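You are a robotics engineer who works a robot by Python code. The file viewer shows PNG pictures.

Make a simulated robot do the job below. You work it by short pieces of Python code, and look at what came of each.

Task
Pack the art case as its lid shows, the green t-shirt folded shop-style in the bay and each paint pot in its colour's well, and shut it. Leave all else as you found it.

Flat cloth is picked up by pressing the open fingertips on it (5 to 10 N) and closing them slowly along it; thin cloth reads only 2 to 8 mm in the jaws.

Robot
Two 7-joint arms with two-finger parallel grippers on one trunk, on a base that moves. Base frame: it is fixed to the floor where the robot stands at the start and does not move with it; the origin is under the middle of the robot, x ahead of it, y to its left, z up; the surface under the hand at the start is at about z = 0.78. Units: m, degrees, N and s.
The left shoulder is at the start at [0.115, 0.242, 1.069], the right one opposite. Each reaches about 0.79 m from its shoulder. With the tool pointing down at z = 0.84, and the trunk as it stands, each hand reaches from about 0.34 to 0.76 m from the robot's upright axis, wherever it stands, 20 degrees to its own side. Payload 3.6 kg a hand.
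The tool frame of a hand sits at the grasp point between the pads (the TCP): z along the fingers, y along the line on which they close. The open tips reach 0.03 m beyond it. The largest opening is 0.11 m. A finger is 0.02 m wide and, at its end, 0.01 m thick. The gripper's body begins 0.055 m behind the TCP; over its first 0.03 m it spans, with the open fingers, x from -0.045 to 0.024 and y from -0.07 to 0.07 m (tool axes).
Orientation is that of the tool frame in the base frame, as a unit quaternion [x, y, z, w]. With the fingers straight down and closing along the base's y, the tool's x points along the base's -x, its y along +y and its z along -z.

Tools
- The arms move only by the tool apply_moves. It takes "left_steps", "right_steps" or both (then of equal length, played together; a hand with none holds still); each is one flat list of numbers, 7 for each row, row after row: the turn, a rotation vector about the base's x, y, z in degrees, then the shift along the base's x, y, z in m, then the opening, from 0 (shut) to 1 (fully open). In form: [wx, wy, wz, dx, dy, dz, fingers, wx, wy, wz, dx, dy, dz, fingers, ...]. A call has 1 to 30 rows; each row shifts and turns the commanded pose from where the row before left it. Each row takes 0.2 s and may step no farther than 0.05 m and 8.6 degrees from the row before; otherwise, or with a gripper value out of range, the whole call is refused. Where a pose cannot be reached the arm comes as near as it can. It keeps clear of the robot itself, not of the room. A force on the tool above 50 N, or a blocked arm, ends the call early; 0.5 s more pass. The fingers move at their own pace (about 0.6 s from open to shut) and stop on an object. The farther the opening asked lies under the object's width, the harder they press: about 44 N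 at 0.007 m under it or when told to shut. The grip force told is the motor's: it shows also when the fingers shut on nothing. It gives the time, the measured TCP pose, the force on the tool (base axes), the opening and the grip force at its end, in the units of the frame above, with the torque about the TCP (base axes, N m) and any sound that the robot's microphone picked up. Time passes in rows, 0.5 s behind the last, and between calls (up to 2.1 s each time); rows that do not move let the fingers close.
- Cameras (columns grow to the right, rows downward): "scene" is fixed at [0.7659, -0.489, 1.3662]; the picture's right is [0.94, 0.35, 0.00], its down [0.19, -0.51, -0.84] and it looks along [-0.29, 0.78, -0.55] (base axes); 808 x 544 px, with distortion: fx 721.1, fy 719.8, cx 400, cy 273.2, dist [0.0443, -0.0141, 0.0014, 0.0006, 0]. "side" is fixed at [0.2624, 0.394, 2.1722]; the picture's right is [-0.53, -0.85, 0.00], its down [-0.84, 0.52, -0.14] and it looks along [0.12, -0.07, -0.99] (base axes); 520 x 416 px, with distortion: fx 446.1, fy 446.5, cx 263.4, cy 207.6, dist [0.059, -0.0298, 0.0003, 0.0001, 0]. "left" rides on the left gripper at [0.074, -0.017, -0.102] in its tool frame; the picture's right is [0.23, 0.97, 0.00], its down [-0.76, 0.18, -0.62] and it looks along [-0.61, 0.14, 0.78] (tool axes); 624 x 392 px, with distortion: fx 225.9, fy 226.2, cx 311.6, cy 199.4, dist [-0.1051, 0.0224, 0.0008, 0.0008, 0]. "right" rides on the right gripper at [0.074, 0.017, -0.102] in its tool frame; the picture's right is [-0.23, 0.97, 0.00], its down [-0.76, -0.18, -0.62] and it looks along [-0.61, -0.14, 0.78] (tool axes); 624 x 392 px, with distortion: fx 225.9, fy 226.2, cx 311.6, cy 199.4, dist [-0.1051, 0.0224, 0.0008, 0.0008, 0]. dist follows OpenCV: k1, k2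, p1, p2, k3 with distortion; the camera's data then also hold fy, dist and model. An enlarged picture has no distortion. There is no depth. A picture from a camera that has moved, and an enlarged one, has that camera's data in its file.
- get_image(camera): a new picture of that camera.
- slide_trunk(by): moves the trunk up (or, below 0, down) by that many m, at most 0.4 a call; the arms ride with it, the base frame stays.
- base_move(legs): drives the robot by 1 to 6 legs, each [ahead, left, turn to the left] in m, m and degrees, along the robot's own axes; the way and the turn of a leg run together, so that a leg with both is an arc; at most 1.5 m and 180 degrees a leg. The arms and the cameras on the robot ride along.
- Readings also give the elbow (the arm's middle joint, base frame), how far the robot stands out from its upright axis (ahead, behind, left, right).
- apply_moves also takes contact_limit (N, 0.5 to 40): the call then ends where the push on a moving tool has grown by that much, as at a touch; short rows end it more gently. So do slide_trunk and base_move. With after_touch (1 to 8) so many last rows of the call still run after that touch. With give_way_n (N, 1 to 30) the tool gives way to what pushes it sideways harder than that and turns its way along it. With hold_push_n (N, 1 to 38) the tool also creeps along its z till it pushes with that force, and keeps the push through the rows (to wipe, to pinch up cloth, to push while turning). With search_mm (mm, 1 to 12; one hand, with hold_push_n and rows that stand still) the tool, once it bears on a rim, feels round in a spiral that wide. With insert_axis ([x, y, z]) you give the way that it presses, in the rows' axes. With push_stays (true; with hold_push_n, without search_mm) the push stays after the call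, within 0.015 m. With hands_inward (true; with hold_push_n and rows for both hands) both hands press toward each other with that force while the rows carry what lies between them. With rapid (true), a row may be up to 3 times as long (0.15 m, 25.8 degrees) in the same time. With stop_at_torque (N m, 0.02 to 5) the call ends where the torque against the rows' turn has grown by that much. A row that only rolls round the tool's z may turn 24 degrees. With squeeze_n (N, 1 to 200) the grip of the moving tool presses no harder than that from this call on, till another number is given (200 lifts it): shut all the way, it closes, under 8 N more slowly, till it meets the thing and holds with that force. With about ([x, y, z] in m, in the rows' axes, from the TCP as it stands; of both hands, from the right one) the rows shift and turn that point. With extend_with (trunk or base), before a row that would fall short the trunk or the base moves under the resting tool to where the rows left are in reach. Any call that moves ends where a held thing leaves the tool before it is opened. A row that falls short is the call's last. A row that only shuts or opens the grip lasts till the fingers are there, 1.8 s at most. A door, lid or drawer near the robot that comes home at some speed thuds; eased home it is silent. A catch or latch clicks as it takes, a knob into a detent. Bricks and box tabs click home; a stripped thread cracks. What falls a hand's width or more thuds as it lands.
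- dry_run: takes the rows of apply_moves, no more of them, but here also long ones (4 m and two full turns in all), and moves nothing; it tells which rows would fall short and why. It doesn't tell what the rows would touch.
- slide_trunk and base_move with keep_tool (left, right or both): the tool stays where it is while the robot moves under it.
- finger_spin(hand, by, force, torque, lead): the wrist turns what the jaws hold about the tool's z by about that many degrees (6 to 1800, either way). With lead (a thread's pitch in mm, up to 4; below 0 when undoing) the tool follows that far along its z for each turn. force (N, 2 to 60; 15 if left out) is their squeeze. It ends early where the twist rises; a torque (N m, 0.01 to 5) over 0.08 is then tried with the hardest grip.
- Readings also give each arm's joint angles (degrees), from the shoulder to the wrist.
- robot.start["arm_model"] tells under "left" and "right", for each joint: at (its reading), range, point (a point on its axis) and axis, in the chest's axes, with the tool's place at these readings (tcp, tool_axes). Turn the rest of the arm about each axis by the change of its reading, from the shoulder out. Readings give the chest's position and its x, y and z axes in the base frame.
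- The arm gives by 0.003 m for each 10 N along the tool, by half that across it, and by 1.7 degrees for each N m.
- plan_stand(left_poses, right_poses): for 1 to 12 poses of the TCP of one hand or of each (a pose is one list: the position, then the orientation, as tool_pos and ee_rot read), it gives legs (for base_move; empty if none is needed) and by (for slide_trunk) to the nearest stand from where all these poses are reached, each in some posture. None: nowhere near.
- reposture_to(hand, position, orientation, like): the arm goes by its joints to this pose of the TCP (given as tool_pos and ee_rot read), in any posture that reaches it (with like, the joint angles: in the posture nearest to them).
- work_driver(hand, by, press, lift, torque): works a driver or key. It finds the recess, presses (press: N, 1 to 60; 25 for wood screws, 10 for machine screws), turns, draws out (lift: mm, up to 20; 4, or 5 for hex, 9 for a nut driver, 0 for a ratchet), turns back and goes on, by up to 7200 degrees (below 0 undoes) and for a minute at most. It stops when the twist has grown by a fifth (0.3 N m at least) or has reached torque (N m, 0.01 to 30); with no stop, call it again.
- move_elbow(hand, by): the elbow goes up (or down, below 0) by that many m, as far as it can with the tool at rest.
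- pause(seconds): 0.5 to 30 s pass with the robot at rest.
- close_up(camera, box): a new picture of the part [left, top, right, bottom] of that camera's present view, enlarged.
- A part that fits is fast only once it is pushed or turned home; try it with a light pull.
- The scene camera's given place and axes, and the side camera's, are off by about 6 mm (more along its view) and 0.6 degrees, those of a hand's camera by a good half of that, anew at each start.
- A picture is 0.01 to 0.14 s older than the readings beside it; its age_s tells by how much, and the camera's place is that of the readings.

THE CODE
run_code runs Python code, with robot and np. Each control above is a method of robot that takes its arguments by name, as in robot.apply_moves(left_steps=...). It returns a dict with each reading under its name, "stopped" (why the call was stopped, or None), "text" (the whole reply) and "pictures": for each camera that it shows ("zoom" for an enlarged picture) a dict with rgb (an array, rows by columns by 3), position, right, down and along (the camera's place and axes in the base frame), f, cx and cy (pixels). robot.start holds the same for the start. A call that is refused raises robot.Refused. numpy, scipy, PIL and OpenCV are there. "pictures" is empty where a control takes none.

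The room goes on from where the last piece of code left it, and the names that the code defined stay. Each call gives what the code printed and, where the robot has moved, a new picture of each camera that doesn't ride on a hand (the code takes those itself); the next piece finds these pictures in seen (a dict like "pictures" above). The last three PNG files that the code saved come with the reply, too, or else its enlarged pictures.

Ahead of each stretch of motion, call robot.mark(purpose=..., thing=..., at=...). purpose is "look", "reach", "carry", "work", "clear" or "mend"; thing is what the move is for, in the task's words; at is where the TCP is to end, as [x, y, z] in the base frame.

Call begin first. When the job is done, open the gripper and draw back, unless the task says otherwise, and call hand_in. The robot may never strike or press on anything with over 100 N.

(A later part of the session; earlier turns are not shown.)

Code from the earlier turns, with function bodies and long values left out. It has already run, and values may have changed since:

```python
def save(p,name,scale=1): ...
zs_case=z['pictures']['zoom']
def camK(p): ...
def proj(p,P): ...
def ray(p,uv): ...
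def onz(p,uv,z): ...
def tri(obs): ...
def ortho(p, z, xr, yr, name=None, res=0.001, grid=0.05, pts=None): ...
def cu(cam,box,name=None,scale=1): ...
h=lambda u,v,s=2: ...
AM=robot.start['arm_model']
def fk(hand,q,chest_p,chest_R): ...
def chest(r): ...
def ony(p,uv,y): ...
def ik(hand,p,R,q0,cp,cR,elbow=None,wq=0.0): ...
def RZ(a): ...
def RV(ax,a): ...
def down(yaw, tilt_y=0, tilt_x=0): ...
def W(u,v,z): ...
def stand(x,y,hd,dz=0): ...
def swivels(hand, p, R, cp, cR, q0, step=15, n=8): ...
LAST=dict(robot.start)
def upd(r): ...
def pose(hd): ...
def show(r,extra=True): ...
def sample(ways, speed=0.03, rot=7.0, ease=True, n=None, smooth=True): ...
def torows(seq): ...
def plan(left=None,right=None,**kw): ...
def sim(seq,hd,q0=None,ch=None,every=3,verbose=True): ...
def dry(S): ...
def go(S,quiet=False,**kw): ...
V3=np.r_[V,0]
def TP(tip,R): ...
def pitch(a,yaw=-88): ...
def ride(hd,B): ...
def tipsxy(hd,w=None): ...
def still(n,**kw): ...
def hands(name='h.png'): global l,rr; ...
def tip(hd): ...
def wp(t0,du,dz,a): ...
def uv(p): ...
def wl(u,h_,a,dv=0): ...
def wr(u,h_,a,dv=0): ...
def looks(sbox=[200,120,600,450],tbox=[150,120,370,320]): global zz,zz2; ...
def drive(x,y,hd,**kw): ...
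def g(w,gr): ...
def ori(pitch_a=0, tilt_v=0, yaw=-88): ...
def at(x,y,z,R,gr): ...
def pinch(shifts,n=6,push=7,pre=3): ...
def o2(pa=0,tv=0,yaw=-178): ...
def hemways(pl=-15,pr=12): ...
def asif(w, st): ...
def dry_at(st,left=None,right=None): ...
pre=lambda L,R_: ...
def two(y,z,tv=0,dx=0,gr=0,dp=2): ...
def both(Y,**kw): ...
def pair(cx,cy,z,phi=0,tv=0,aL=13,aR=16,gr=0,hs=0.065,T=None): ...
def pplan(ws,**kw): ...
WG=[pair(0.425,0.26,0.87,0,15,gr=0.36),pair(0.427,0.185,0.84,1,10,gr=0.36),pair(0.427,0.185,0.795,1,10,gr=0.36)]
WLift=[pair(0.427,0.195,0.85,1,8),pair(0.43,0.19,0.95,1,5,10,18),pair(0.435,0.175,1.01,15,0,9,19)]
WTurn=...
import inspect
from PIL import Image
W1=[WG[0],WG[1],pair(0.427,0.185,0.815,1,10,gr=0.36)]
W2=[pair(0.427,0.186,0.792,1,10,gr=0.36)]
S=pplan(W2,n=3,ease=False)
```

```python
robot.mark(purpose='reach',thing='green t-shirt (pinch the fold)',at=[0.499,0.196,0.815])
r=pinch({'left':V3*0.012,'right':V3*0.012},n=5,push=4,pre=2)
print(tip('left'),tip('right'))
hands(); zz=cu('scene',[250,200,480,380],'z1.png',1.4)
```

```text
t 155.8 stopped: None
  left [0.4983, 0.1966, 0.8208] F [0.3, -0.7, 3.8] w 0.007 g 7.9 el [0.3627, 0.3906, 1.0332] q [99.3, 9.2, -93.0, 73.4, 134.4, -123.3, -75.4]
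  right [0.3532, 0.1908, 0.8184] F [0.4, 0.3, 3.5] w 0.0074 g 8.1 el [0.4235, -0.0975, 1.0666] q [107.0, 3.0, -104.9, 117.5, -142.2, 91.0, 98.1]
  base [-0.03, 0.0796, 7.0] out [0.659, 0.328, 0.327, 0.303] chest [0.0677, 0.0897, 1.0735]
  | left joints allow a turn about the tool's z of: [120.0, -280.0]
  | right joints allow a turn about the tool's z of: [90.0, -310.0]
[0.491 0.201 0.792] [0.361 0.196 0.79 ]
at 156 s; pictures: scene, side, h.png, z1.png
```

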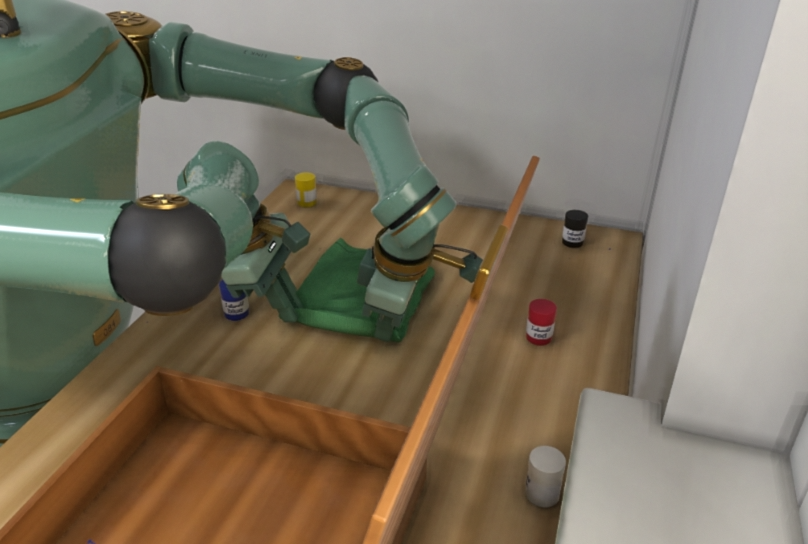

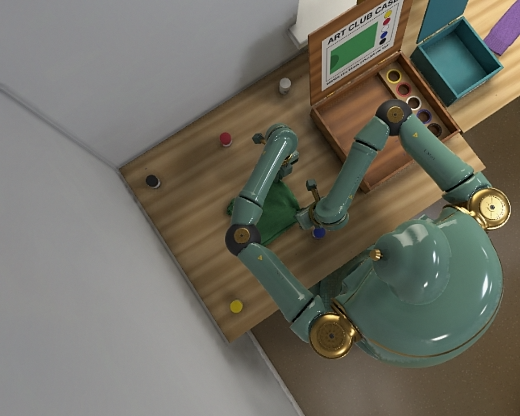

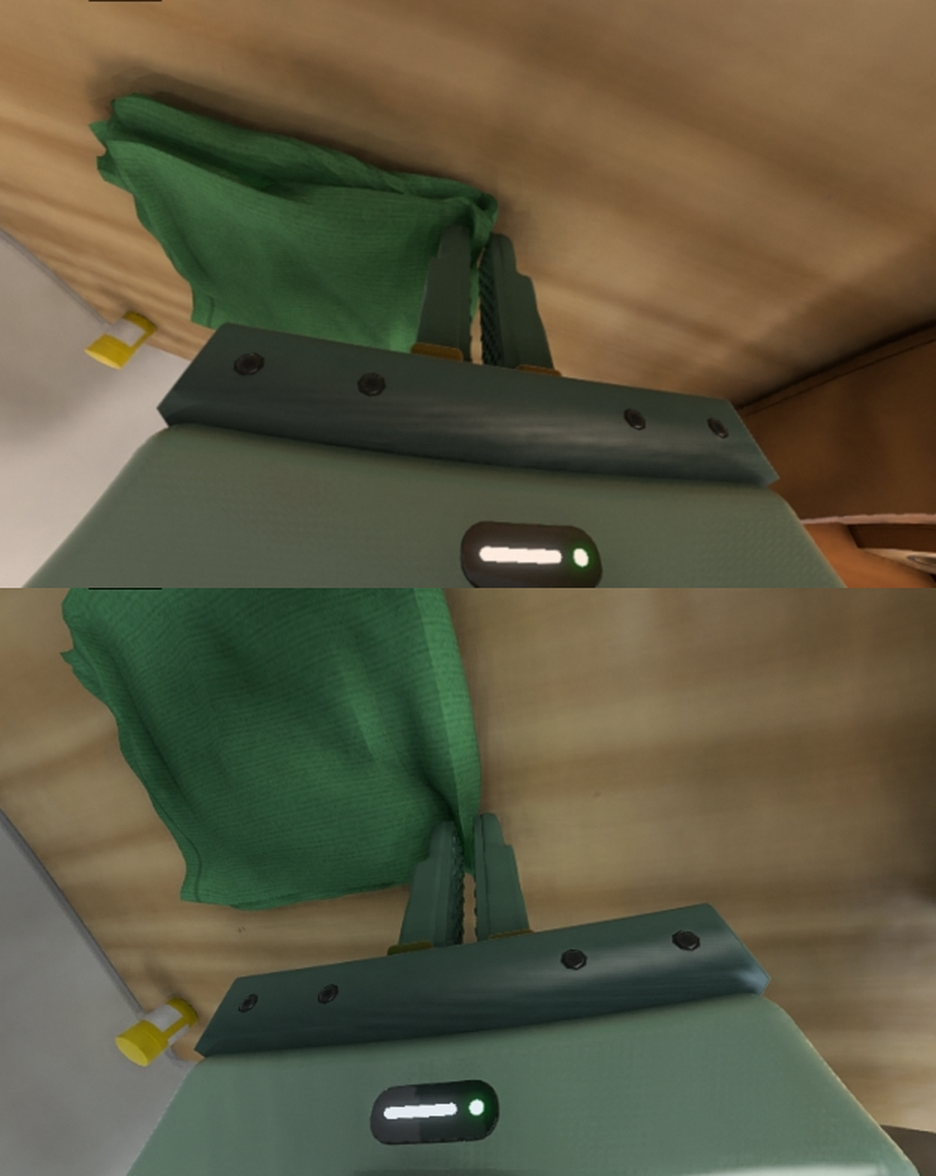

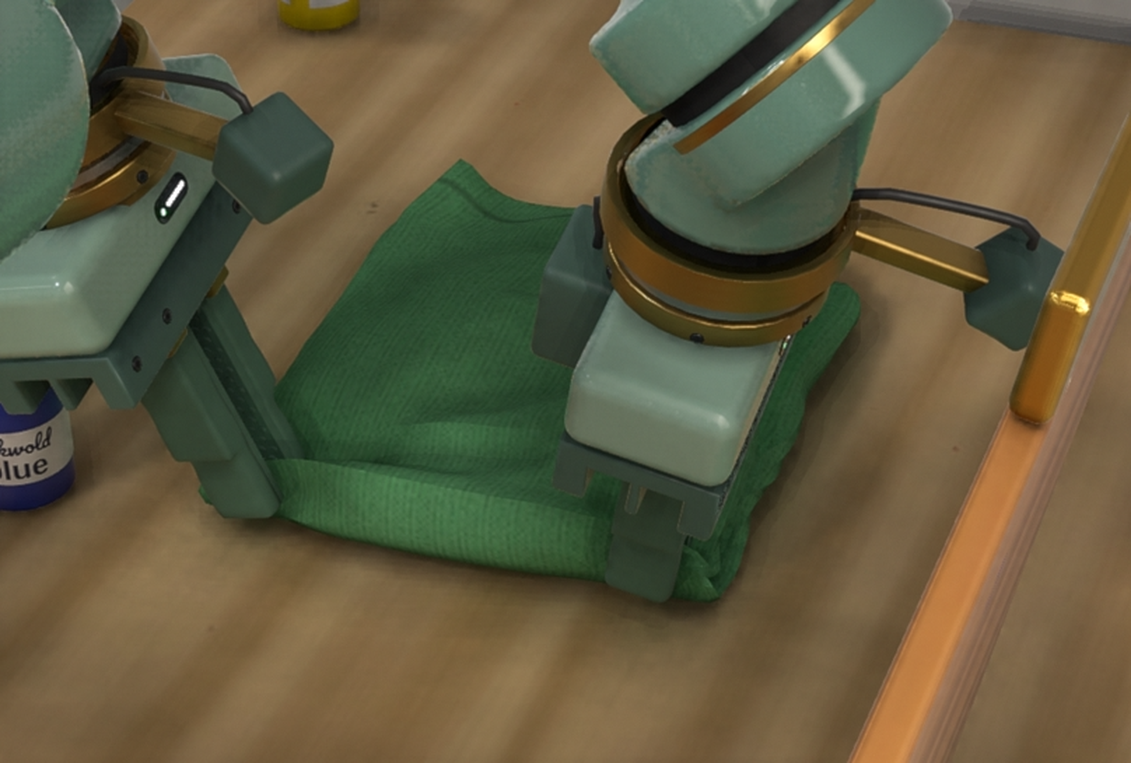

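```python
WL=[pair(0.427,0.203,0.85,1,8),pair(0.43,0.195,0.95,2,5,aL=12,aR=17),WLift[2]]
print([ (np.round(w[0][0],3),np.round(w[1][0],3)) for w in WL])
S=pplan(WL,speed=0.028)
print(dry(S))
robot.mark(purpose='carry',thing='green t-shirt',at=[float(x) for x in WL[-1][0][0]])
r=go(S)
hands(); zz=cu('scene',[200,100,520,380],'z1.png',1.4)
```

```text
[(array([0.499, 0.203, 0.879]), array([0.354, 0.195, 0.879])), (array([0.501, 0.197, 0.979]), array([0.356, 0.187, 0.979])), (array([0.502, 0.195, 1.04 ]), array([0.363, 0.153, 1.038]))]
every row is in reach
t 158.5 stopped: None
  left [0.5019, 0.1943, 1.0386] F [-0.5, 0.2, 0.5] w 0.0037 g 44.2 el [0.3395, 0.4169, 1.1696] q [124.7, 14.1, -90.2, 73.8, 161.4, -127.9, -61.8]
  right [0.3648, 0.153, 1.0365] F [0.5, 0.0, 0.6] w 0.0067 g 5.3 el [0.3912, -0.1421, 1.2212] q [134.1, 10.7, -85.6, 115.4, -113.1, 107.2, 62.0]
  base [-0.03, 0.0796, 7.0] out [0.653, 0.328, 0.354, 0.331] chest [0.0682, 0.0901, 1.0734]
  | left joints allow a turn about the tool's z of: [130.0, -240.0]
  | right joints allow a turn about the tool's z of: [140.0, -230.0]
at 160 s; pictures: scene, side, h.png, z1.png
```

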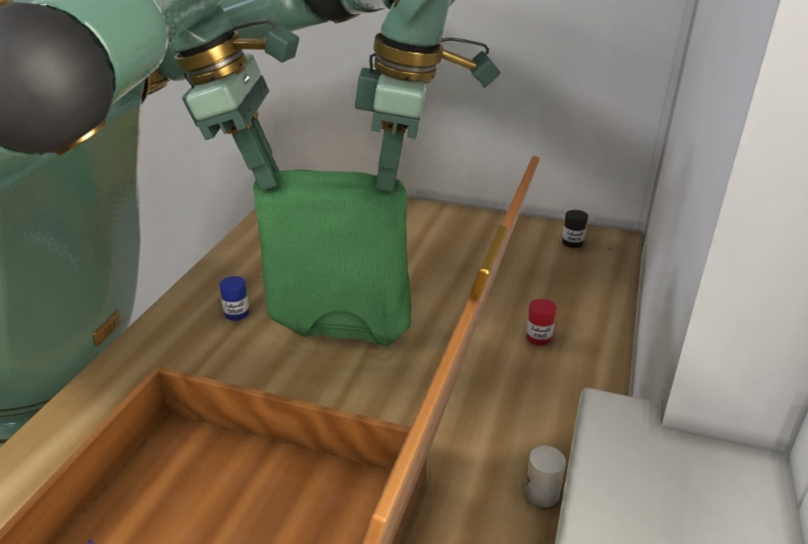

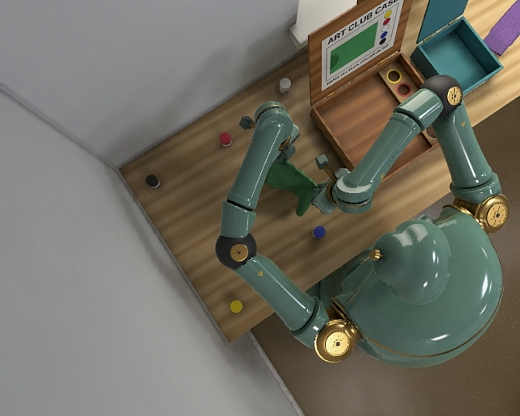

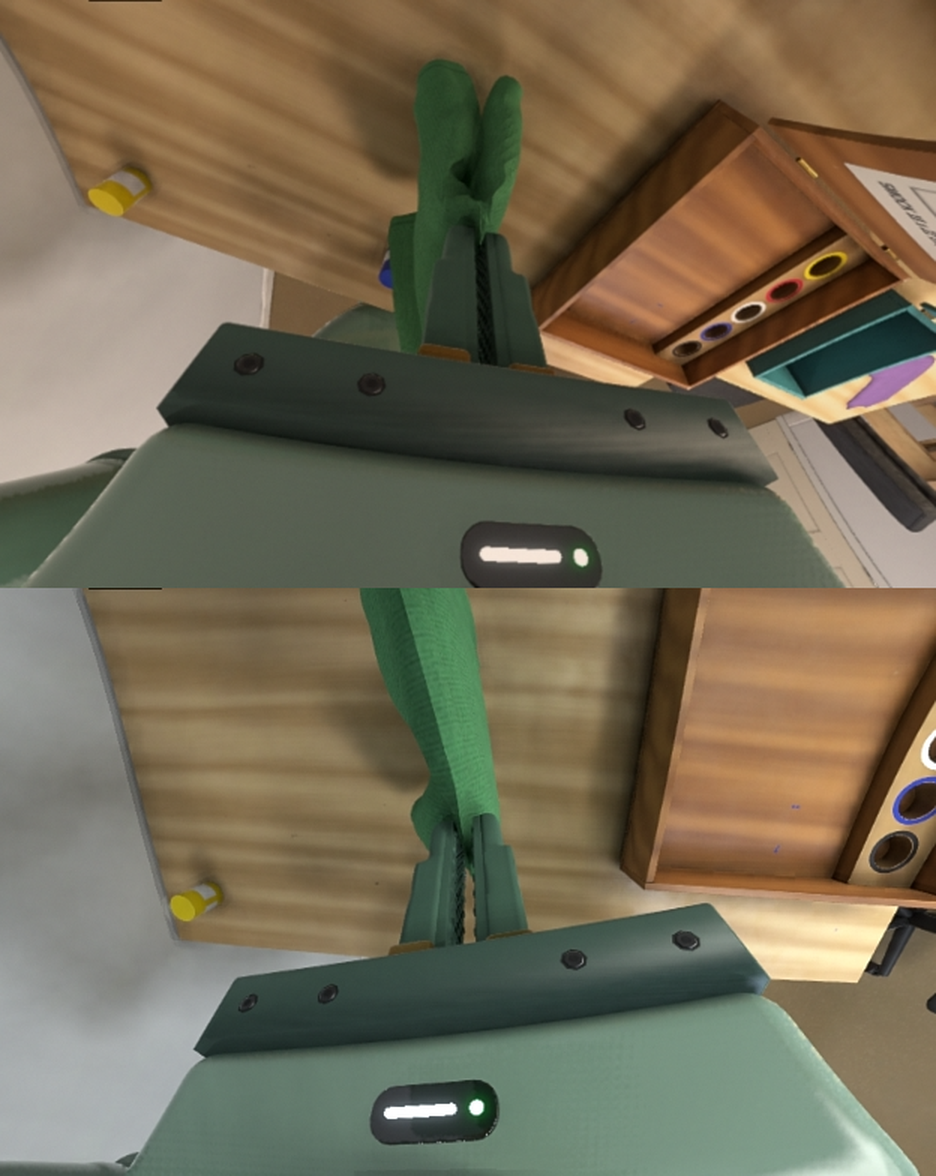

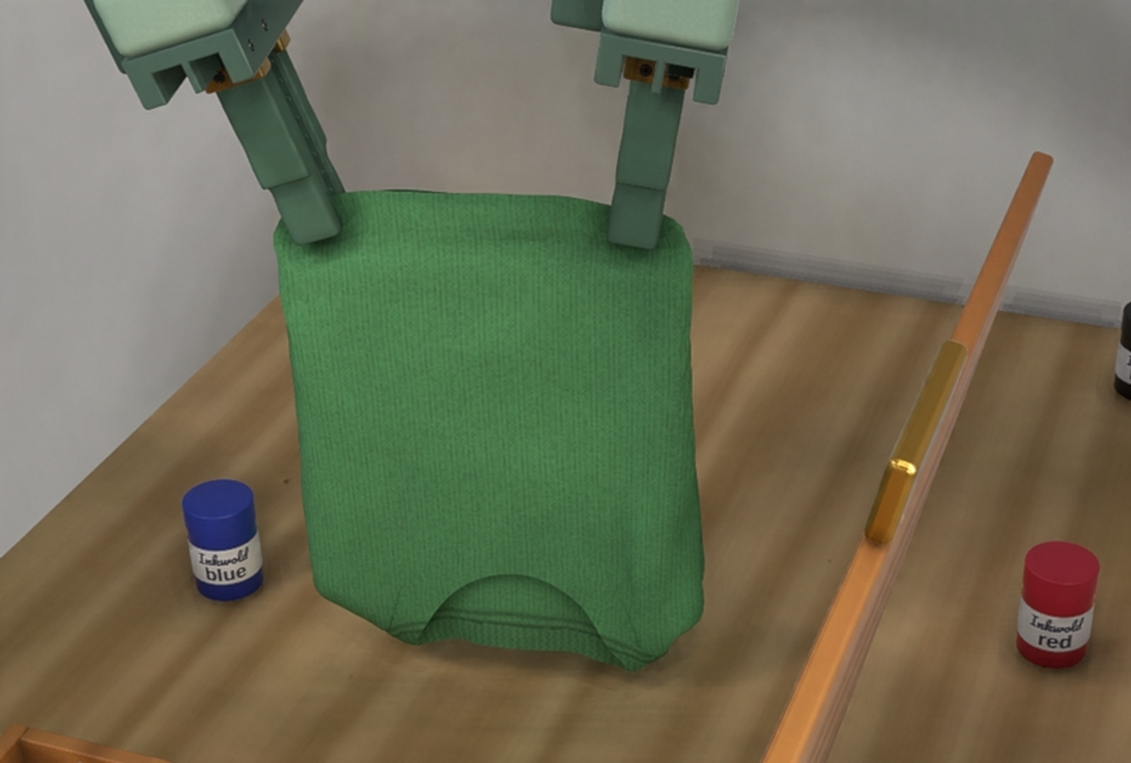

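```python
zl=cu('left',[340,40,620,290],'z1.png',1.6)
zr=cu('right',[390,0,624,240],'z2.png',1.6)
zsd=cu('side',[300,30,470,200],'z3.png',2)
print(zl['rgb'].shape,zr['rgb'].shape,zsd['rgb'].shape)
```

```text
(388, 624, 3) (388, 624, 3) (417, 520, 3)
at 160 s; pictures: z1.png, z2.png, z3.png
```

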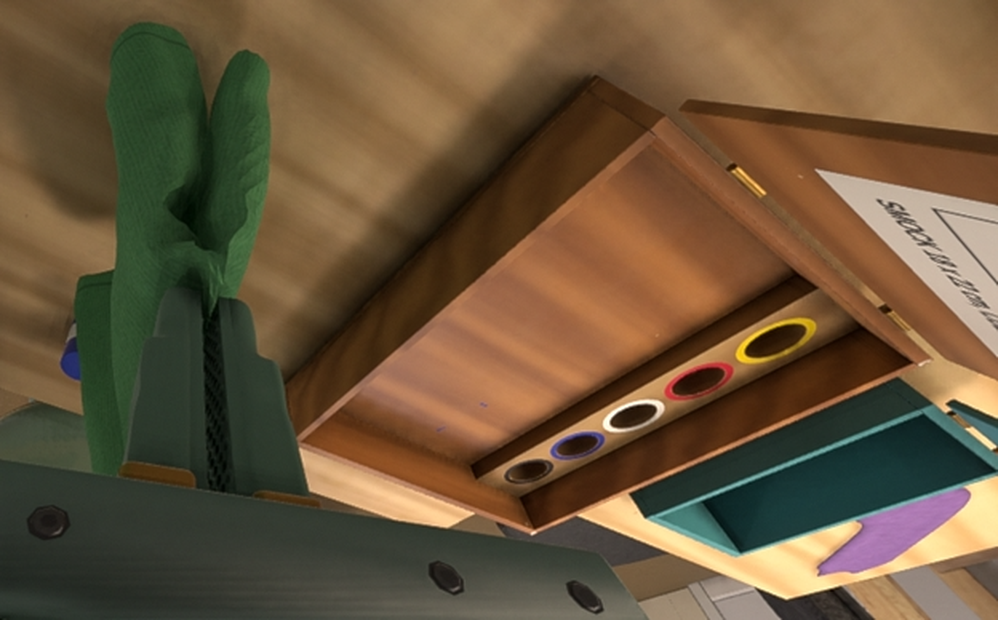

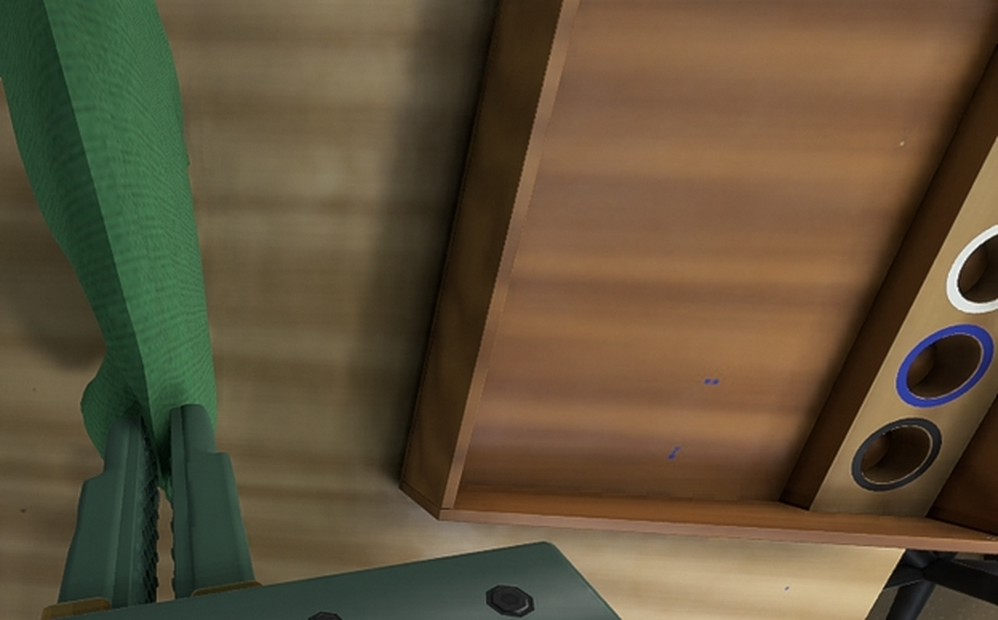

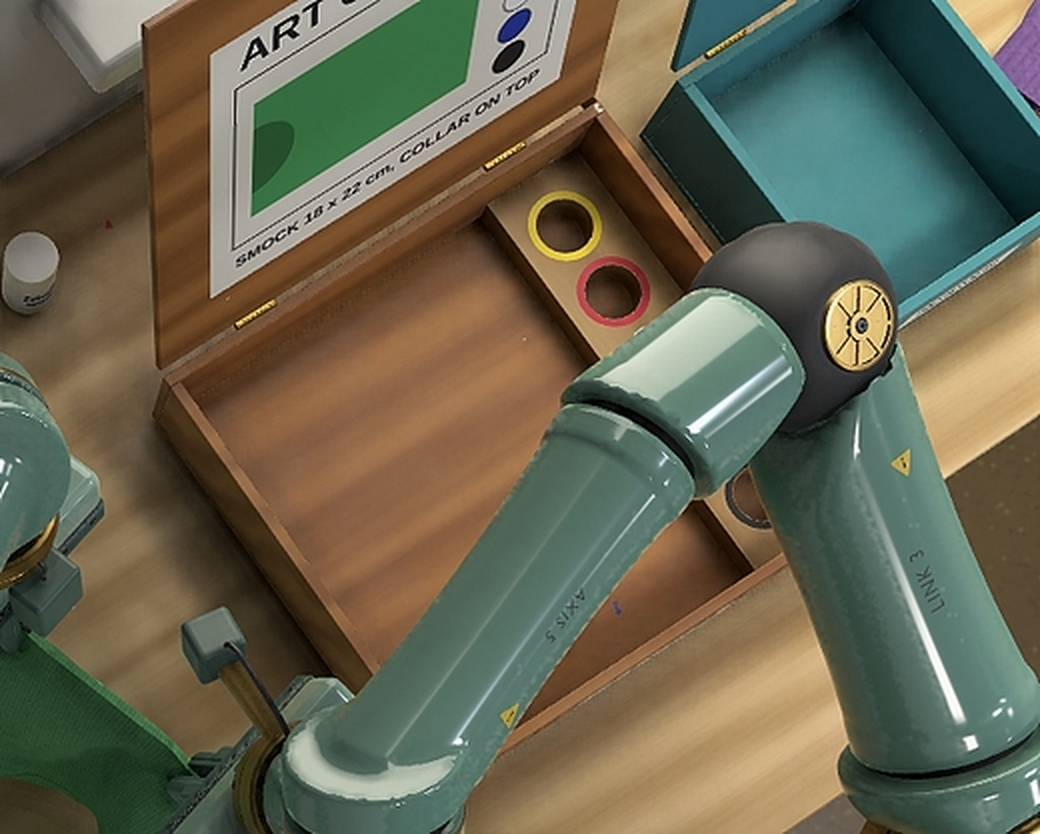

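```python
A=lambda u,v,s:(u/s,v/s)
zc=cu('scene',[0,330,450,544],'z1.png',1.6)
def T(*o):
    X,e=tri(list(o)); return np.round(X,4),e
print('near-left outer top',T((zl,A(300,443,1.6)),(zr,A(441,520,1.6))))
print('near-left outer bottom',T((zl,A(285,383,1.6)),(zr,A(400,485,1.6))))
print('far-left outer top',T((zl,A(665,115,1.6)),(zsd,A(162,377,2))))
print('far-left outer bottom',T((zl,A(595,74,1.6)),(zsd,A(153,416,2))))
print('block near-left top',T((zl,A(479,483,1.6)),(zr,A(811,510,1.6)),(zsd,A(752,568,2))))
print('block near-left bottom',T((zl,A(471,466,1.6)),(zr,A(780,499,1.6))))
print('block far-left top',T((zl,A(815,289,1.6)),(zsd,A(487,206,2))))
print('yellow',T((zl,A(777,341,1.6)),(zsd,A(564,226,2))))
print('red',T((zl,A(700,381,1.6)),(zsd,A(613,291,2))))
print('blue',T((zl,A(578,445,1.6)),(zr,A(945,365,1.6))))
print('black',T((zl,A(529,471,1.6)),(zr,A(897,454,1.6))))
print('spot',T((zl,A(441,429,1.6)),(zr,A(674,452,1.6)),(zsd,A(617,607,2))))
print('spot2',T((zl,A(657,335,1.6)),(zr,A(902,143,1.6)),(zsd,A(525,340,2))))
print('far right top',T((zl,A(926,365,1.6)),(zsd,A(600,104,2))))
```

```text
near-left outer top (array([ 0.308, -0.017,  0.847]), [0.0049, 0.0049])
near-left outer bottom (array([ 0.306, -0.015,  0.771]), [0.0009, 0.0009])
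far-left outer top (array([0.613, 0.005, 0.854]), [0.0038, 0.0038])
far-left outer bottom (array([0.613, 0.003, 0.784]), [0.0045, 0.0045])
block near-left top (array([ 0.323, -0.26 ,  0.813]), [0.0058, 0.0018, 0.006])
block near-left bottom (array([ 0.326, -0.261,  0.793]), [0.0015, 0.0015])
block far-left top (array([ 0.612, -0.251,  0.81 ]), [0.0041, 0.0041])
yellow (array([ 0.576, -0.286,  0.81 ]), [0.0055, 0.0055])
red (array([ 0.522, -0.289,  0.809]), [0.0055, 0.0055])
blue (array([ 0.418, -0.297,  0.807]), [0.0017, 0.0017])
black (array([ 0.364, -0.298,  0.808]), [0.0015, 0.0015])
spot (array([ 0.348, -0.183,  0.787]), [0.004, 0.0021, 0.0056])
spot2 (array([ 0.529, -0.231,  0.789]), [0.0048, 0.001, 0.0055])
far right top (array([ 0.62 , -0.329,  0.853]), [0.0039, 0.0039])
at 160 s; pictures: z1.png
```

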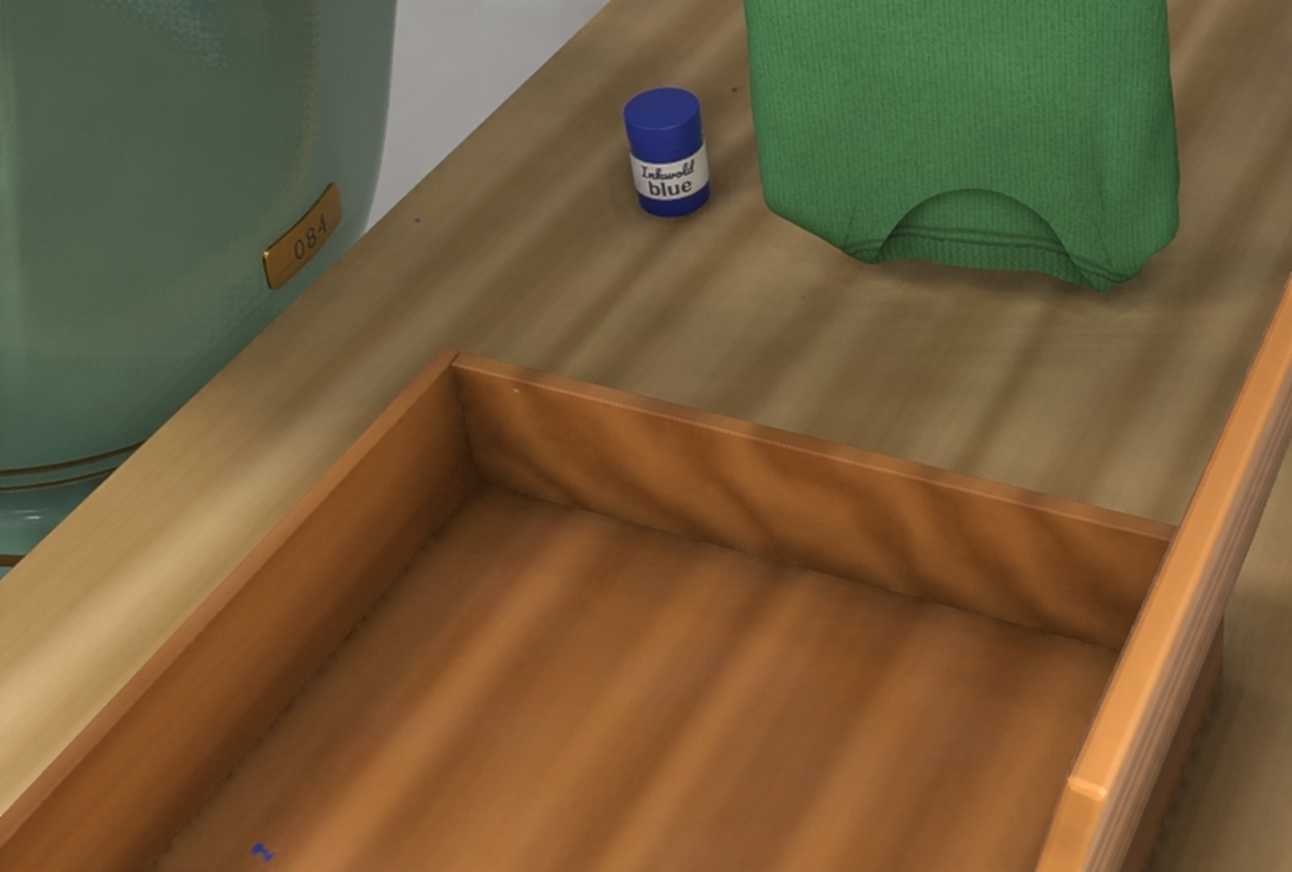

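```python
print('near-left outer top',T((zl,A(300,443,1.6)),(zr,A(441,520,1.6)),(zc,A(450,349,1.6))), T((zr,A(441,520,1.6)),(zc,A(450,349,1.6))))
print('spot',T((zl,A(441,429,1.6)),(zr,A(674,452,1.6)),(zsd,A(617,607,2)),(zc,A(262,851,1.6))))
for z in (0.85,0.855,0.86):
    print(z,onz(zc,[A(450,349,1.6),A(453,364,1.6),A(1170,540,1.6)],z), onz(zr,[A(441,520,1.6),A(456,509,1.6),A(578,0,1.6)],z), onz(zl,[A(300,443,1.6),A(665,115,1.6)],z),onz(zsd,[A(162,377,2),A(178,381,2)],z))
for z in (0.786,0.79):
    print(z,onz(zc,[A(478,484,1.6),A(1118,650,1.6)],z),onz(zsd,[A(201,404,2),A(480,218,2)],z),onz(zr,[A(780,499,1.6),A(995,45,1.6)],z))
# hanging length
pl,pr=tip('left'),tip('right'); n=np.cross(pl-pr,[0,0,1]); n/=np.linalg.norm(n)
def onpl(p,uv,off=0):
    c,v=ray(p,uv); t=((pl+n*off-c)@n)/(v@n); return c+v*t[:,None]
print(pl,pr,n)
for off in(0,0.015):
    print(onpl(zz,[A(u,v,1.4) for u,v in[(415,643),(640,668),(315,590),(702,620),(275,235),(692,250),(480,195),(515,575),(520,648)]],off))
```

```text
near-left outer top (array([ 0.309, -0.015,  0.85 ]), [0.005, 0.0049, 0.0003]) (array([ 0.306, -0.013,  0.847]), [0.0006, 0.0006])
spot (array([ 0.347, -0.185,  0.785]), [0.004, 0.0024, 0.0056, 0.0009])
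0.85 [[ 0.309 -0.015  0.85 ]
 [ 0.316 -0.022  0.85 ]
 [ 0.597 -0.013  0.85 ]] [[ 0.306 -0.011  0.85 ]
 [ 0.314 -0.018  0.85 ]
 [ 0.554 -0.007  0.85 ]] [[ 0.312 -0.02   0.85 ]
 [ 0.617 -0.001  0.85 ]] [[ 0.61   0.005  0.85 ]
 [ 0.603 -0.002  0.85 ]]
0.855 [[ 0.314 -0.02   0.855]
 [ 0.32  -0.027  0.855]
 [ 0.598 -0.018  0.855]] [[ 0.308 -0.009  0.855]
 [ 0.316 -0.016  0.855]
 [ 0.551 -0.004  0.855]] [[ 0.317 -0.015  0.855]
 [ 0.617  0.004  0.855]] [[ 0.609  0.006  0.855]
 [ 0.602 -0.001  0.855]]
0.86 [[ 0.318 -0.024  0.86 ]
 [ 0.324 -0.031  0.86 ]
 [ 0.6   -0.022  0.86 ]] [[ 0.31  -0.006  0.86 ]
 [ 0.317 -0.013  0.86 ]
 [ 0.549 -0.002  0.86 ]] [[ 0.321 -0.01   0.86 ]
 [ 0.616  0.008  0.86 ]] [[0.608 0.008 0.86 ]
 [0.6   0.001 0.86 ]]
0.786 [[ 0.312 -0.02   0.786]
 [ 0.577 -0.011  0.786]] [[ 0.598 -0.026  0.786]
 [ 0.609 -0.252  0.786]] [[ 0.323 -0.266  0.786]
 [ 0.575 -0.255  0.786]]
0.79 [[ 0.315 -0.024  0.79 ]
 [ 0.578 -0.014  0.79 ]] [[ 0.597 -0.025  0.79 ]
 [ 0.608 -0.25   0.79 ]] [[ 0.324 -0.262  0.79 ]
 [ 0.573 -0.251  0.79 ]]
[0.497 0.193 1.009] [0.374 0.156 1.008] [ 0.287 -0.958  0.   ]
[[0.392 0.161 0.784]
 [0.495 0.192 0.775]
 [0.348 0.148 0.813]
 [0.523 0.2   0.805]
 [0.35  0.149 0.998]
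 [0.518 0.199 0.997]
 [0.434 0.174 1.019]
 [0.44  0.175 0.827]
 [0.44  0.176 0.784]]
[[0.4   0.148 0.796]
 [0.501 0.178 0.787]
 [0.357 0.135 0.825]
 [0.528 0.186 0.816]
 [0.359 0.136 1.006]
 [0.523 0.185 1.005]
 [0.441 0.16  1.027]
 [0.446 0.162 0.838]
 [0.447 0.162 0.796]]
at 160 s; pictures: none, as the robot has not moved
```

```python
print(AM['left']['range'],AM['right']['range'])
def up(w,dz): return tuple((a[0]+[0,0,dz],a[1],a[2]) for a in w)
WT=[up(w,0.008) for w in WTurn]
S=pplan(WT,speed=0.025,rot=7)
print(len(S['left']))
rl=sim(S['left'],'left',every=4); rr_=sim(S['right'],'right',every=4)
print(dry(S))
qL,qR=rl[-1][0],rr_[-1][0]
def lay(cx=0.458):
    P=[(-0.03,1.005,22),(-0.075,0.97,22),(-0.105,0.925,22),(-0.13,0.88,22),(-0.17,0.84,22),(-0.22,0.82,22)]
    return [pair(cx-0.035*(y+0.136),y,z,180,tv,aL=18,aR=9) for y,z,tv in P]
for st in [(-0.025,-0.11,0),(-0.025,-0.06,0),(-0.025,-0.06,-5),(-0.025,-0.11,5),(-0.03,-0.03,-7),(-0.025,-0.16,3)]:
    print('STAND',st)
    ch=stand(*st)
    # where the hands are carried to
    bx,by,bh=LAST['robot x, y, heading']; Tm=RZ(st[2]-bh)
    car=[(Tm@(a[0]-[bx,by,0])+[st[0],st[1],0],Tm@a[1],0) for a in WT[-1]]
    print(' carried',np.round(car[0][0],3),np.round(car[1][0],3))
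    L=lay()
    S2=sample({'left':[car[0]]+[w[0] for w in L],'right':[car[1]]+[w[1] for w in L]})
    a=sim(S2['left'],'left',q0=qL,ch=ch,every=100); b=sim(S2['right'],'right',q0=qR,ch=ch,every=100)
```

```text
[[-66.0, 170.0], [-23.0, 147.0], [-147.0, 147.0], [2.0, 144.0], [-164.0, 164.0], [-164.0, 164.0], [-172.0, 172.0]] [[-66.0, 170.0], [-23.0, 147.0], [-147.0, 147.0], [2.0, 144.0], [-164.0, 164.0], [-164.0, 164.0], [-172.0, 172.0]]
28
   l 0 [0.501 0.196 1.04 ] [ 125.   15.  -91.   74.  162. -127.  -60.] err 0.000 el [0.34  0.418 1.172] wr [0.53  0.207 1.228]
   l 4 [0.489 0.215 1.052] [ 130.   21.  -95.   80.  162. -118.  -42.] err 0.000 el [0.32  0.449 1.192] wr [0.513 0.238 1.24 ]
   l 8 [0.462 0.234 1.052] [ 135.   30. -100.   93.  158. -105.  -20.] err 0.000 el [0.289 0.491 1.207] wr [0.474 0.27  1.238]
   l 12 [0.428 0.233 1.052] [ 144.   34. -106.  107.  153.  -92.    7.] err 0.000 el [0.257 0.509 1.233] wr [0.42  0.27  1.239]
   l 16 [0.396 0.22  1.052] [ 156.   30. -113.  116.  148.  -83.   38.] err 0.000 el [0.229 0.487 1.28 ] wr [0.366 0.235 1.239]
   l 20 [0.374 0.191 1.052] [ 169.   15. -119.  119.  149.  -78.   67.] err 0.000 el [0.2   0.408 1.337] wr [0.323 0.167 1.233]
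   l 24 [0.367 0.155 1.049] [ 169.    1. -115.  113.  153.  -90.  104.] err 0.000 el [0.209 0.327 1.342] wr [0.307 0.086 1.216]
   l 26 [0.366 0.144 1.049] [ 169.   -4. -115.  110.  156.  -94.  112.] err 0.000 el [0.21  0.304 1.34 ] wr [0.307 0.064 1.21 ]
   r 0 [0.366 0.149 1.038] [ 134.   12.  -85.  116. -113.  106.   59.] err 0.000 el [ 0.391 -0.149  1.219] wr [0.309 0.129 1.219]
   r 4 [0.387 0.113 1.052] [ 132.   23.  -84.  118. -107.  101.   28.] err 0.000 el [ 0.391 -0.211  1.205] wr [0.347 0.074 1.233]
   r 8 [0.418 0.095 1.052] [ 130.   29.  -85.  112. -100.   99.   -9.] err 0.000 el [ 0.391 -0.238  1.188] wr [0.402 0.047 1.235]
   r 12 [0.452 0.095 1.052] [128.  28. -87. 101. -95. 101. -48.] err 0.000 el [ 0.397 -0.234  1.18 ] wr [0.459 0.043 1.235]
   r 16 [0.483 0.104 1.052] [126.  25. -89.  90. -92. 103. -84.] err 0.000 el [ 0.404 -0.216  1.174] wr [0.505 0.049 1.232]
   r 20 [0.503 0.126 1.051] [ 124.   20.  -88.   82.  -90.  102. -115.] err 0.000 el [ 0.41  -0.193  1.167] wr [0.532 0.062 1.228]
   r 24 [0.509 0.153 1.05 ] [ 123.   17.  -87.   78.  -90.  100. -142.] err 0.000 el [ 0.415 -0.173  1.161] wr [0.538 0.082 1.224]
   r 26 [0.509 0.161 1.05 ] [ 122.   16.  -87.   77.  -90.   99. -149.] err 0.000 el [ 0.416 -0.167  1.16 ] wr [0.538 0.088 1.223]
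every row is in reach
STAND (-0.025, -0.11, 0)
 carried [ 0.376 -0.094  1.049] [ 0.52  -0.095  1.05 ]
   l 0 [ 0.377 -0.079  1.047] [ 169.   -1. -116.  112.  155.  -93.  112.] err 0.000 el [0.242 0.098 1.341] wr [ 0.311 -0.151  1.21 ]
   l 13 [ 0.387 -0.233  0.846] [  93.  -22.  -90.   80.  133. -158.  166.] err 0.002 el [ 0.363 -0.013  1.01 ] wr [ 0.331 -0.3    1.014]
   r 0 [ 0.521 -0.078  1.049] [ 122.   12.  -87.   73.  -90.  100. -150.] err 0.000 el [ 0.388 -0.39   1.161] wr [ 0.543 -0.154  1.222]
   r 13 [ 0.531 -0.229  0.847] [ 103.   35.  -96.   86.  -95.   87. -162.] err 0.000 el [ 0.364 -0.505  1.057] wr [ 0.563 -0.298  1.021]
STAND (-0.025, -0.06, 0)
 carried [ 0.376 -0.044  1.049] [ 0.52  -0.045  1.05 ]
   l 0 [ 0.379 -0.043  1.039] [ 167.   -4. -116.  109.  155.  -93.  112.] err 0.000 el [0.249 0.134 1.335] wr [ 0.317 -0.114  1.204]
   l 9 [ 0.386 -0.204  0.856] [  96.  -22.  -90.   81.  129. -150.  159.] err 0.013 el [0.365 0.037 1.021] wr [ 0.331 -0.25   1.027]
   l 10 [ 0.387 -0.223  0.849] [  95.  -22.  -90.   80.  122. -144.  154.] err 0.024 el [0.364 0.037 1.017] wr [ 0.333 -0.25   1.023]
   l 11 [ 0.387 -0.233  0.846] [  94.  -22.  -90.   80.  119. -141.  151.] err 0.029 el [0.364 0.037 1.015] wr [ 0.334 -0.25   1.021]
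   r 0 [ 0.523 -0.04   1.04 ] [ 122.   13.  -88.   73.  -90.  101. -152.] err 0.000 el [ 0.388 -0.346  1.157] wr [ 0.549 -0.113  1.214]
   r 11 [ 0.531 -0.229  0.847] [ 104.   41.  -97.   87.  -94.   89. -168.] err 0.000 el [ 0.345 -0.485  1.059] wr [ 0.563 -0.298  1.021]
STAND (-0.025, -0.06, -5)
 carried [ 0.376 -0.079  1.049] [ 0.519 -0.092  1.05 ]
   l 0 [ 0.377 -0.067  1.047] [ 169.   -2. -116.  111.  155.  -94.  112.] err 0.000 el [0.258 0.12  1.341] wr [ 0.306 -0.134  1.21 ]
   l 11 [ 0.387 -0.223  0.849] [  94.  -22.  -90.   77.  132. -155.  165.] err 0.005 el [0.371 0.003 1.016] wr [ 0.331 -0.284  1.018]
   l 12 [ 0.387 -0.233  0.846] [  94.  -22.  -90.   76.  128. -151.  161.] err 0.011 el [0.371 0.003 1.015] wr [ 0.332 -0.284  1.017]
   r 0 [ 0.521 -0.075  1.048] [ 122.   12.  -87.   73.  -90.  100. -151.] err 0.000 el [ 0.362 -0.374  1.161] wr [ 0.537 -0.151  1.221]
   r 12 [ 0.531 -0.229  0.847] [ 106.   31.  -99.   80.  -91.   88. -171.] err 0.000 el [ 0.337 -0.474  1.065] wr [ 0.563 -0.298  1.022]
STAND (-0.025, -0.11, 5)
 carried [ 0.373 -0.059  1.049] [ 0.517 -0.047  1.05 ]
   l 0 [ 0.377 -0.049  1.041] [ 167.   -2. -115.  111.  153.  -93.  111.] err 0.000 el [0.231 0.119 1.336] wr [ 0.318 -0.124  1.205]
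   l 9 [ 0.386 -0.203  0.856] [  95.  -22.  -90.   84.  133. -157.  163.] err 0.003 el [0.354 0.021 1.017] wr [ 0.33  -0.267  1.025]
   l 10 [ 0.387 -0.223  0.849] [  93.  -22.  -90.   83.  126. -151.  157.] err 0.014 el [0.353 0.021 1.01 ] wr [ 0.331 -0.268  1.02 ]
   l 11 [ 0.387 -0.233  0.846] [  93.  -22.  -90.   83.  122. -147.  154.] err 0.020 el [0.352 0.021 1.008] wr [ 0.331 -0.268  1.019]
   r 0 [ 0.521 -0.042  1.042] [ 122.   14.  -88.   74.  -90.  100. -149.] err 0.000 el [ 0.411 -0.361  1.158] wr [ 0.55  -0.114  1.216]
   r 11 [ 0.531 -0.229  0.847] [ 103.   44.  -96.   93.  -95.   86. -159.] err 0.000 el [ 0.373 -0.513  1.057] wr [ 0.563 -0.298  1.021]
STAND (-0.03, -0.03, -7)
 carried [ 0.37  -0.063  1.049] [ 0.513 -0.081  1.05 ]
   l 0 [ 0.373 -0.055  1.046] [ 169.   -3. -116.  110.  156.  -94.  112.] err 0.000 el [0.26  0.135 1.34 ] wr [ 0.301 -0.12   1.209]
   l 10 [ 0.386 -0.204  0.856] [  96.  -22.  -90.   75.  133. -154.  164.] err 0.003 el [0.37  0.019 1.025] wr [ 0.33  -0.268  1.024]
   l 11 [ 0.387 -0.223  0.849] [  95.  -22.  -90.   74.  126. -148.  158.] err 0.014 el [0.369 0.019 1.02 ] wr [ 0.332 -0.268  1.021]
   l 12 [ 0.387 -0.233  0.846] [  95.  -22.  -90.   74.  123. -144.  155.] err 0.019 el [0.369 0.019 1.02 ] wr [ 0.333 -0.268  1.02 ]
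   r 0 [ 0.516 -0.066  1.047] [ 122.   12.  -87.   72.  -90.  101. -152.] err 0.000 el [ 0.346 -0.357  1.16 ] wr [ 0.531 -0.142  1.221]
   r 10 [ 0.53  -0.199  0.857] [ 107.   28. -100.   78.  -90.   89. -171.] err 0.002 el [ 0.328 -0.439  1.072] wr [ 0.557 -0.267  1.032]
   r 11 [ 0.531 -0.218  0.85 ] [ 107.   30. -101.   79.  -90.   87. -171.] err 0.004 el [ 0.321 -0.451  1.072] wr [ 0.553 -0.284  1.025]
   r 12 [ 0.531 -0.229  0.847] [ 107.   32. -102.   80.  -90.   87. -171.] err 0.006 el [ 0.317 -0.457  1.072] wr [ 0.551 -0.293  1.023]
STAND (-0.025, -0.16, 3)
 carried [ 0.375 -0.123  1.049] [ 0.518 -0.116  1.05 ]
   l 0 [ 0.376 -0.104  1.048] [ 169.   -0. -116.  113.  154.  -93.  111.] err 0.000 el [0.23  0.066 1.342] wr [ 0.312 -0.179  1.211]
   l 13 [ 0.387 -0.233  0.846] [ 121.  -22. -111.   89.  129. -109.  138.] err 0.000 el [ 0.357 -0.041  1.133] wr [ 0.331 -0.303  1.014]
   r 0 [ 0.519 -0.097  1.05 ] [ 122.   12.  -87.   73.  -90.  100. -149.] err 0.000 el [ 0.402 -0.416  1.161] wr [ 0.544 -0.172  1.223]
   r 13 [ 0.531 -0.229  0.847] [ 103.   33.  -95.   88.  -95.   84. -155.] err 0.000 el [ 0.388 -0.526  1.055] wr [ 0.563 -0.298  1.021]
at 160 s; pictures: scene, side
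```

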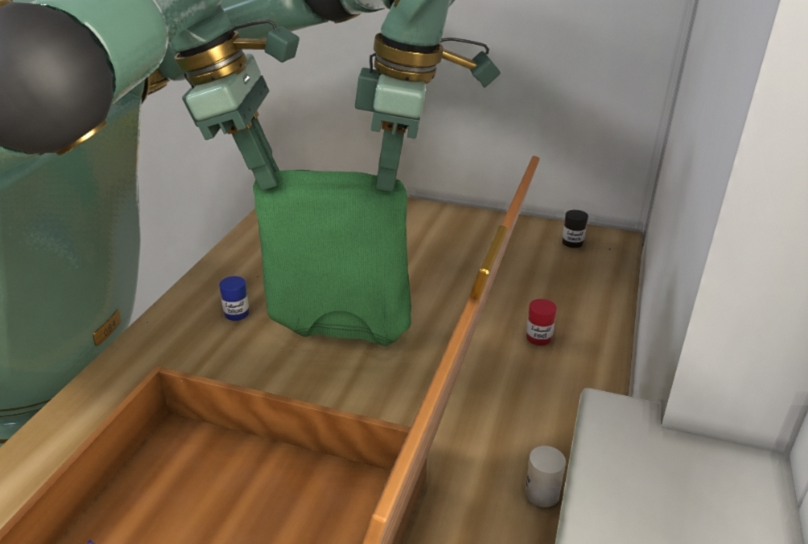

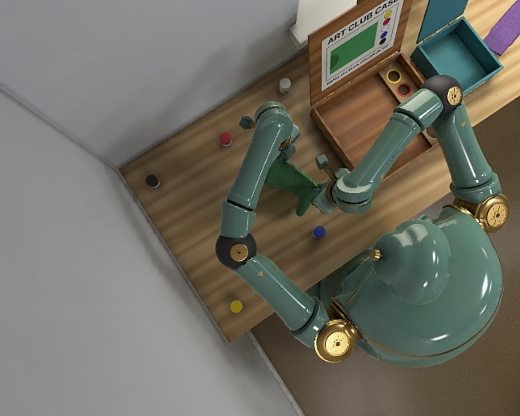

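```python
zsd2=cu('side',[380,0,520,140],'z1.png',2)
zr2=cu('right',[500,130,624,260],'z2.png',1.5)
zl2=cu('left',[470,170,624,392],'z3.png',1.5)
sdp=robot.get_image(camera='side')['pictures']['side']
for z in(0.86,0.88,0.9): print(z,onz(sdp,np.array([(826,100),(925,37),(1004,135),(912,195)])/2,z))
print('teal corners',T((zl,A(645,517,1.6)),(sdp,(912/2,195/2))),T((zl,A(738,553,1.6)),(sdp,(1004/2,135/2))),T((zl,A(940,410,1.6)),(sdp,(826/2,100/2))))
for z in (0.05,0.15,0.3,0.45): print(z,onz(zr,[A(935,570,1.6),A(900,610,1.6)],z))
```

```text
0.86 [[ 0.598 -0.356  0.86 ]
 [ 0.602 -0.542  0.86 ]
 [ 0.407 -0.551  0.86 ]
 [ 0.402 -0.38   0.86 ]]
0.88 [[ 0.592 -0.344  0.88 ]
 [ 0.597 -0.527  0.88 ]
 [ 0.405 -0.537  0.88 ]
 [ 0.4   -0.368  0.88 ]]
0.9 [[ 0.587 -0.333  0.9  ]
 [ 0.591 -0.513  0.9  ]
 [ 0.403 -0.522  0.9  ]
 [ 0.398 -0.357  0.9  ]]
teal corners (array([ 0.406, -0.384,  0.858]), [0.0044, 0.0044]) (array([ 0.414, -0.559,  0.854]), [0.0069, 0.0069]) (array([ 0.602, -0.349,  0.875]), [0.0084, 0.0084])
0.05 [[ 0.035 -1.459  0.05 ]
 [-0.065 -1.443  0.05 ]]
0.15 [[ 0.068 -1.314  0.15 ]
 [-0.023 -1.299  0.15 ]]
0.3 [[ 0.119 -1.096  0.3  ]
 [ 0.041 -1.084  0.3  ]]
0.45 [[ 0.169 -0.879  0.45 ]
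 [ 0.105 -0.869  0.45 ]]
at 160 s; pictures: z1.png, z2.png, z3.png
```

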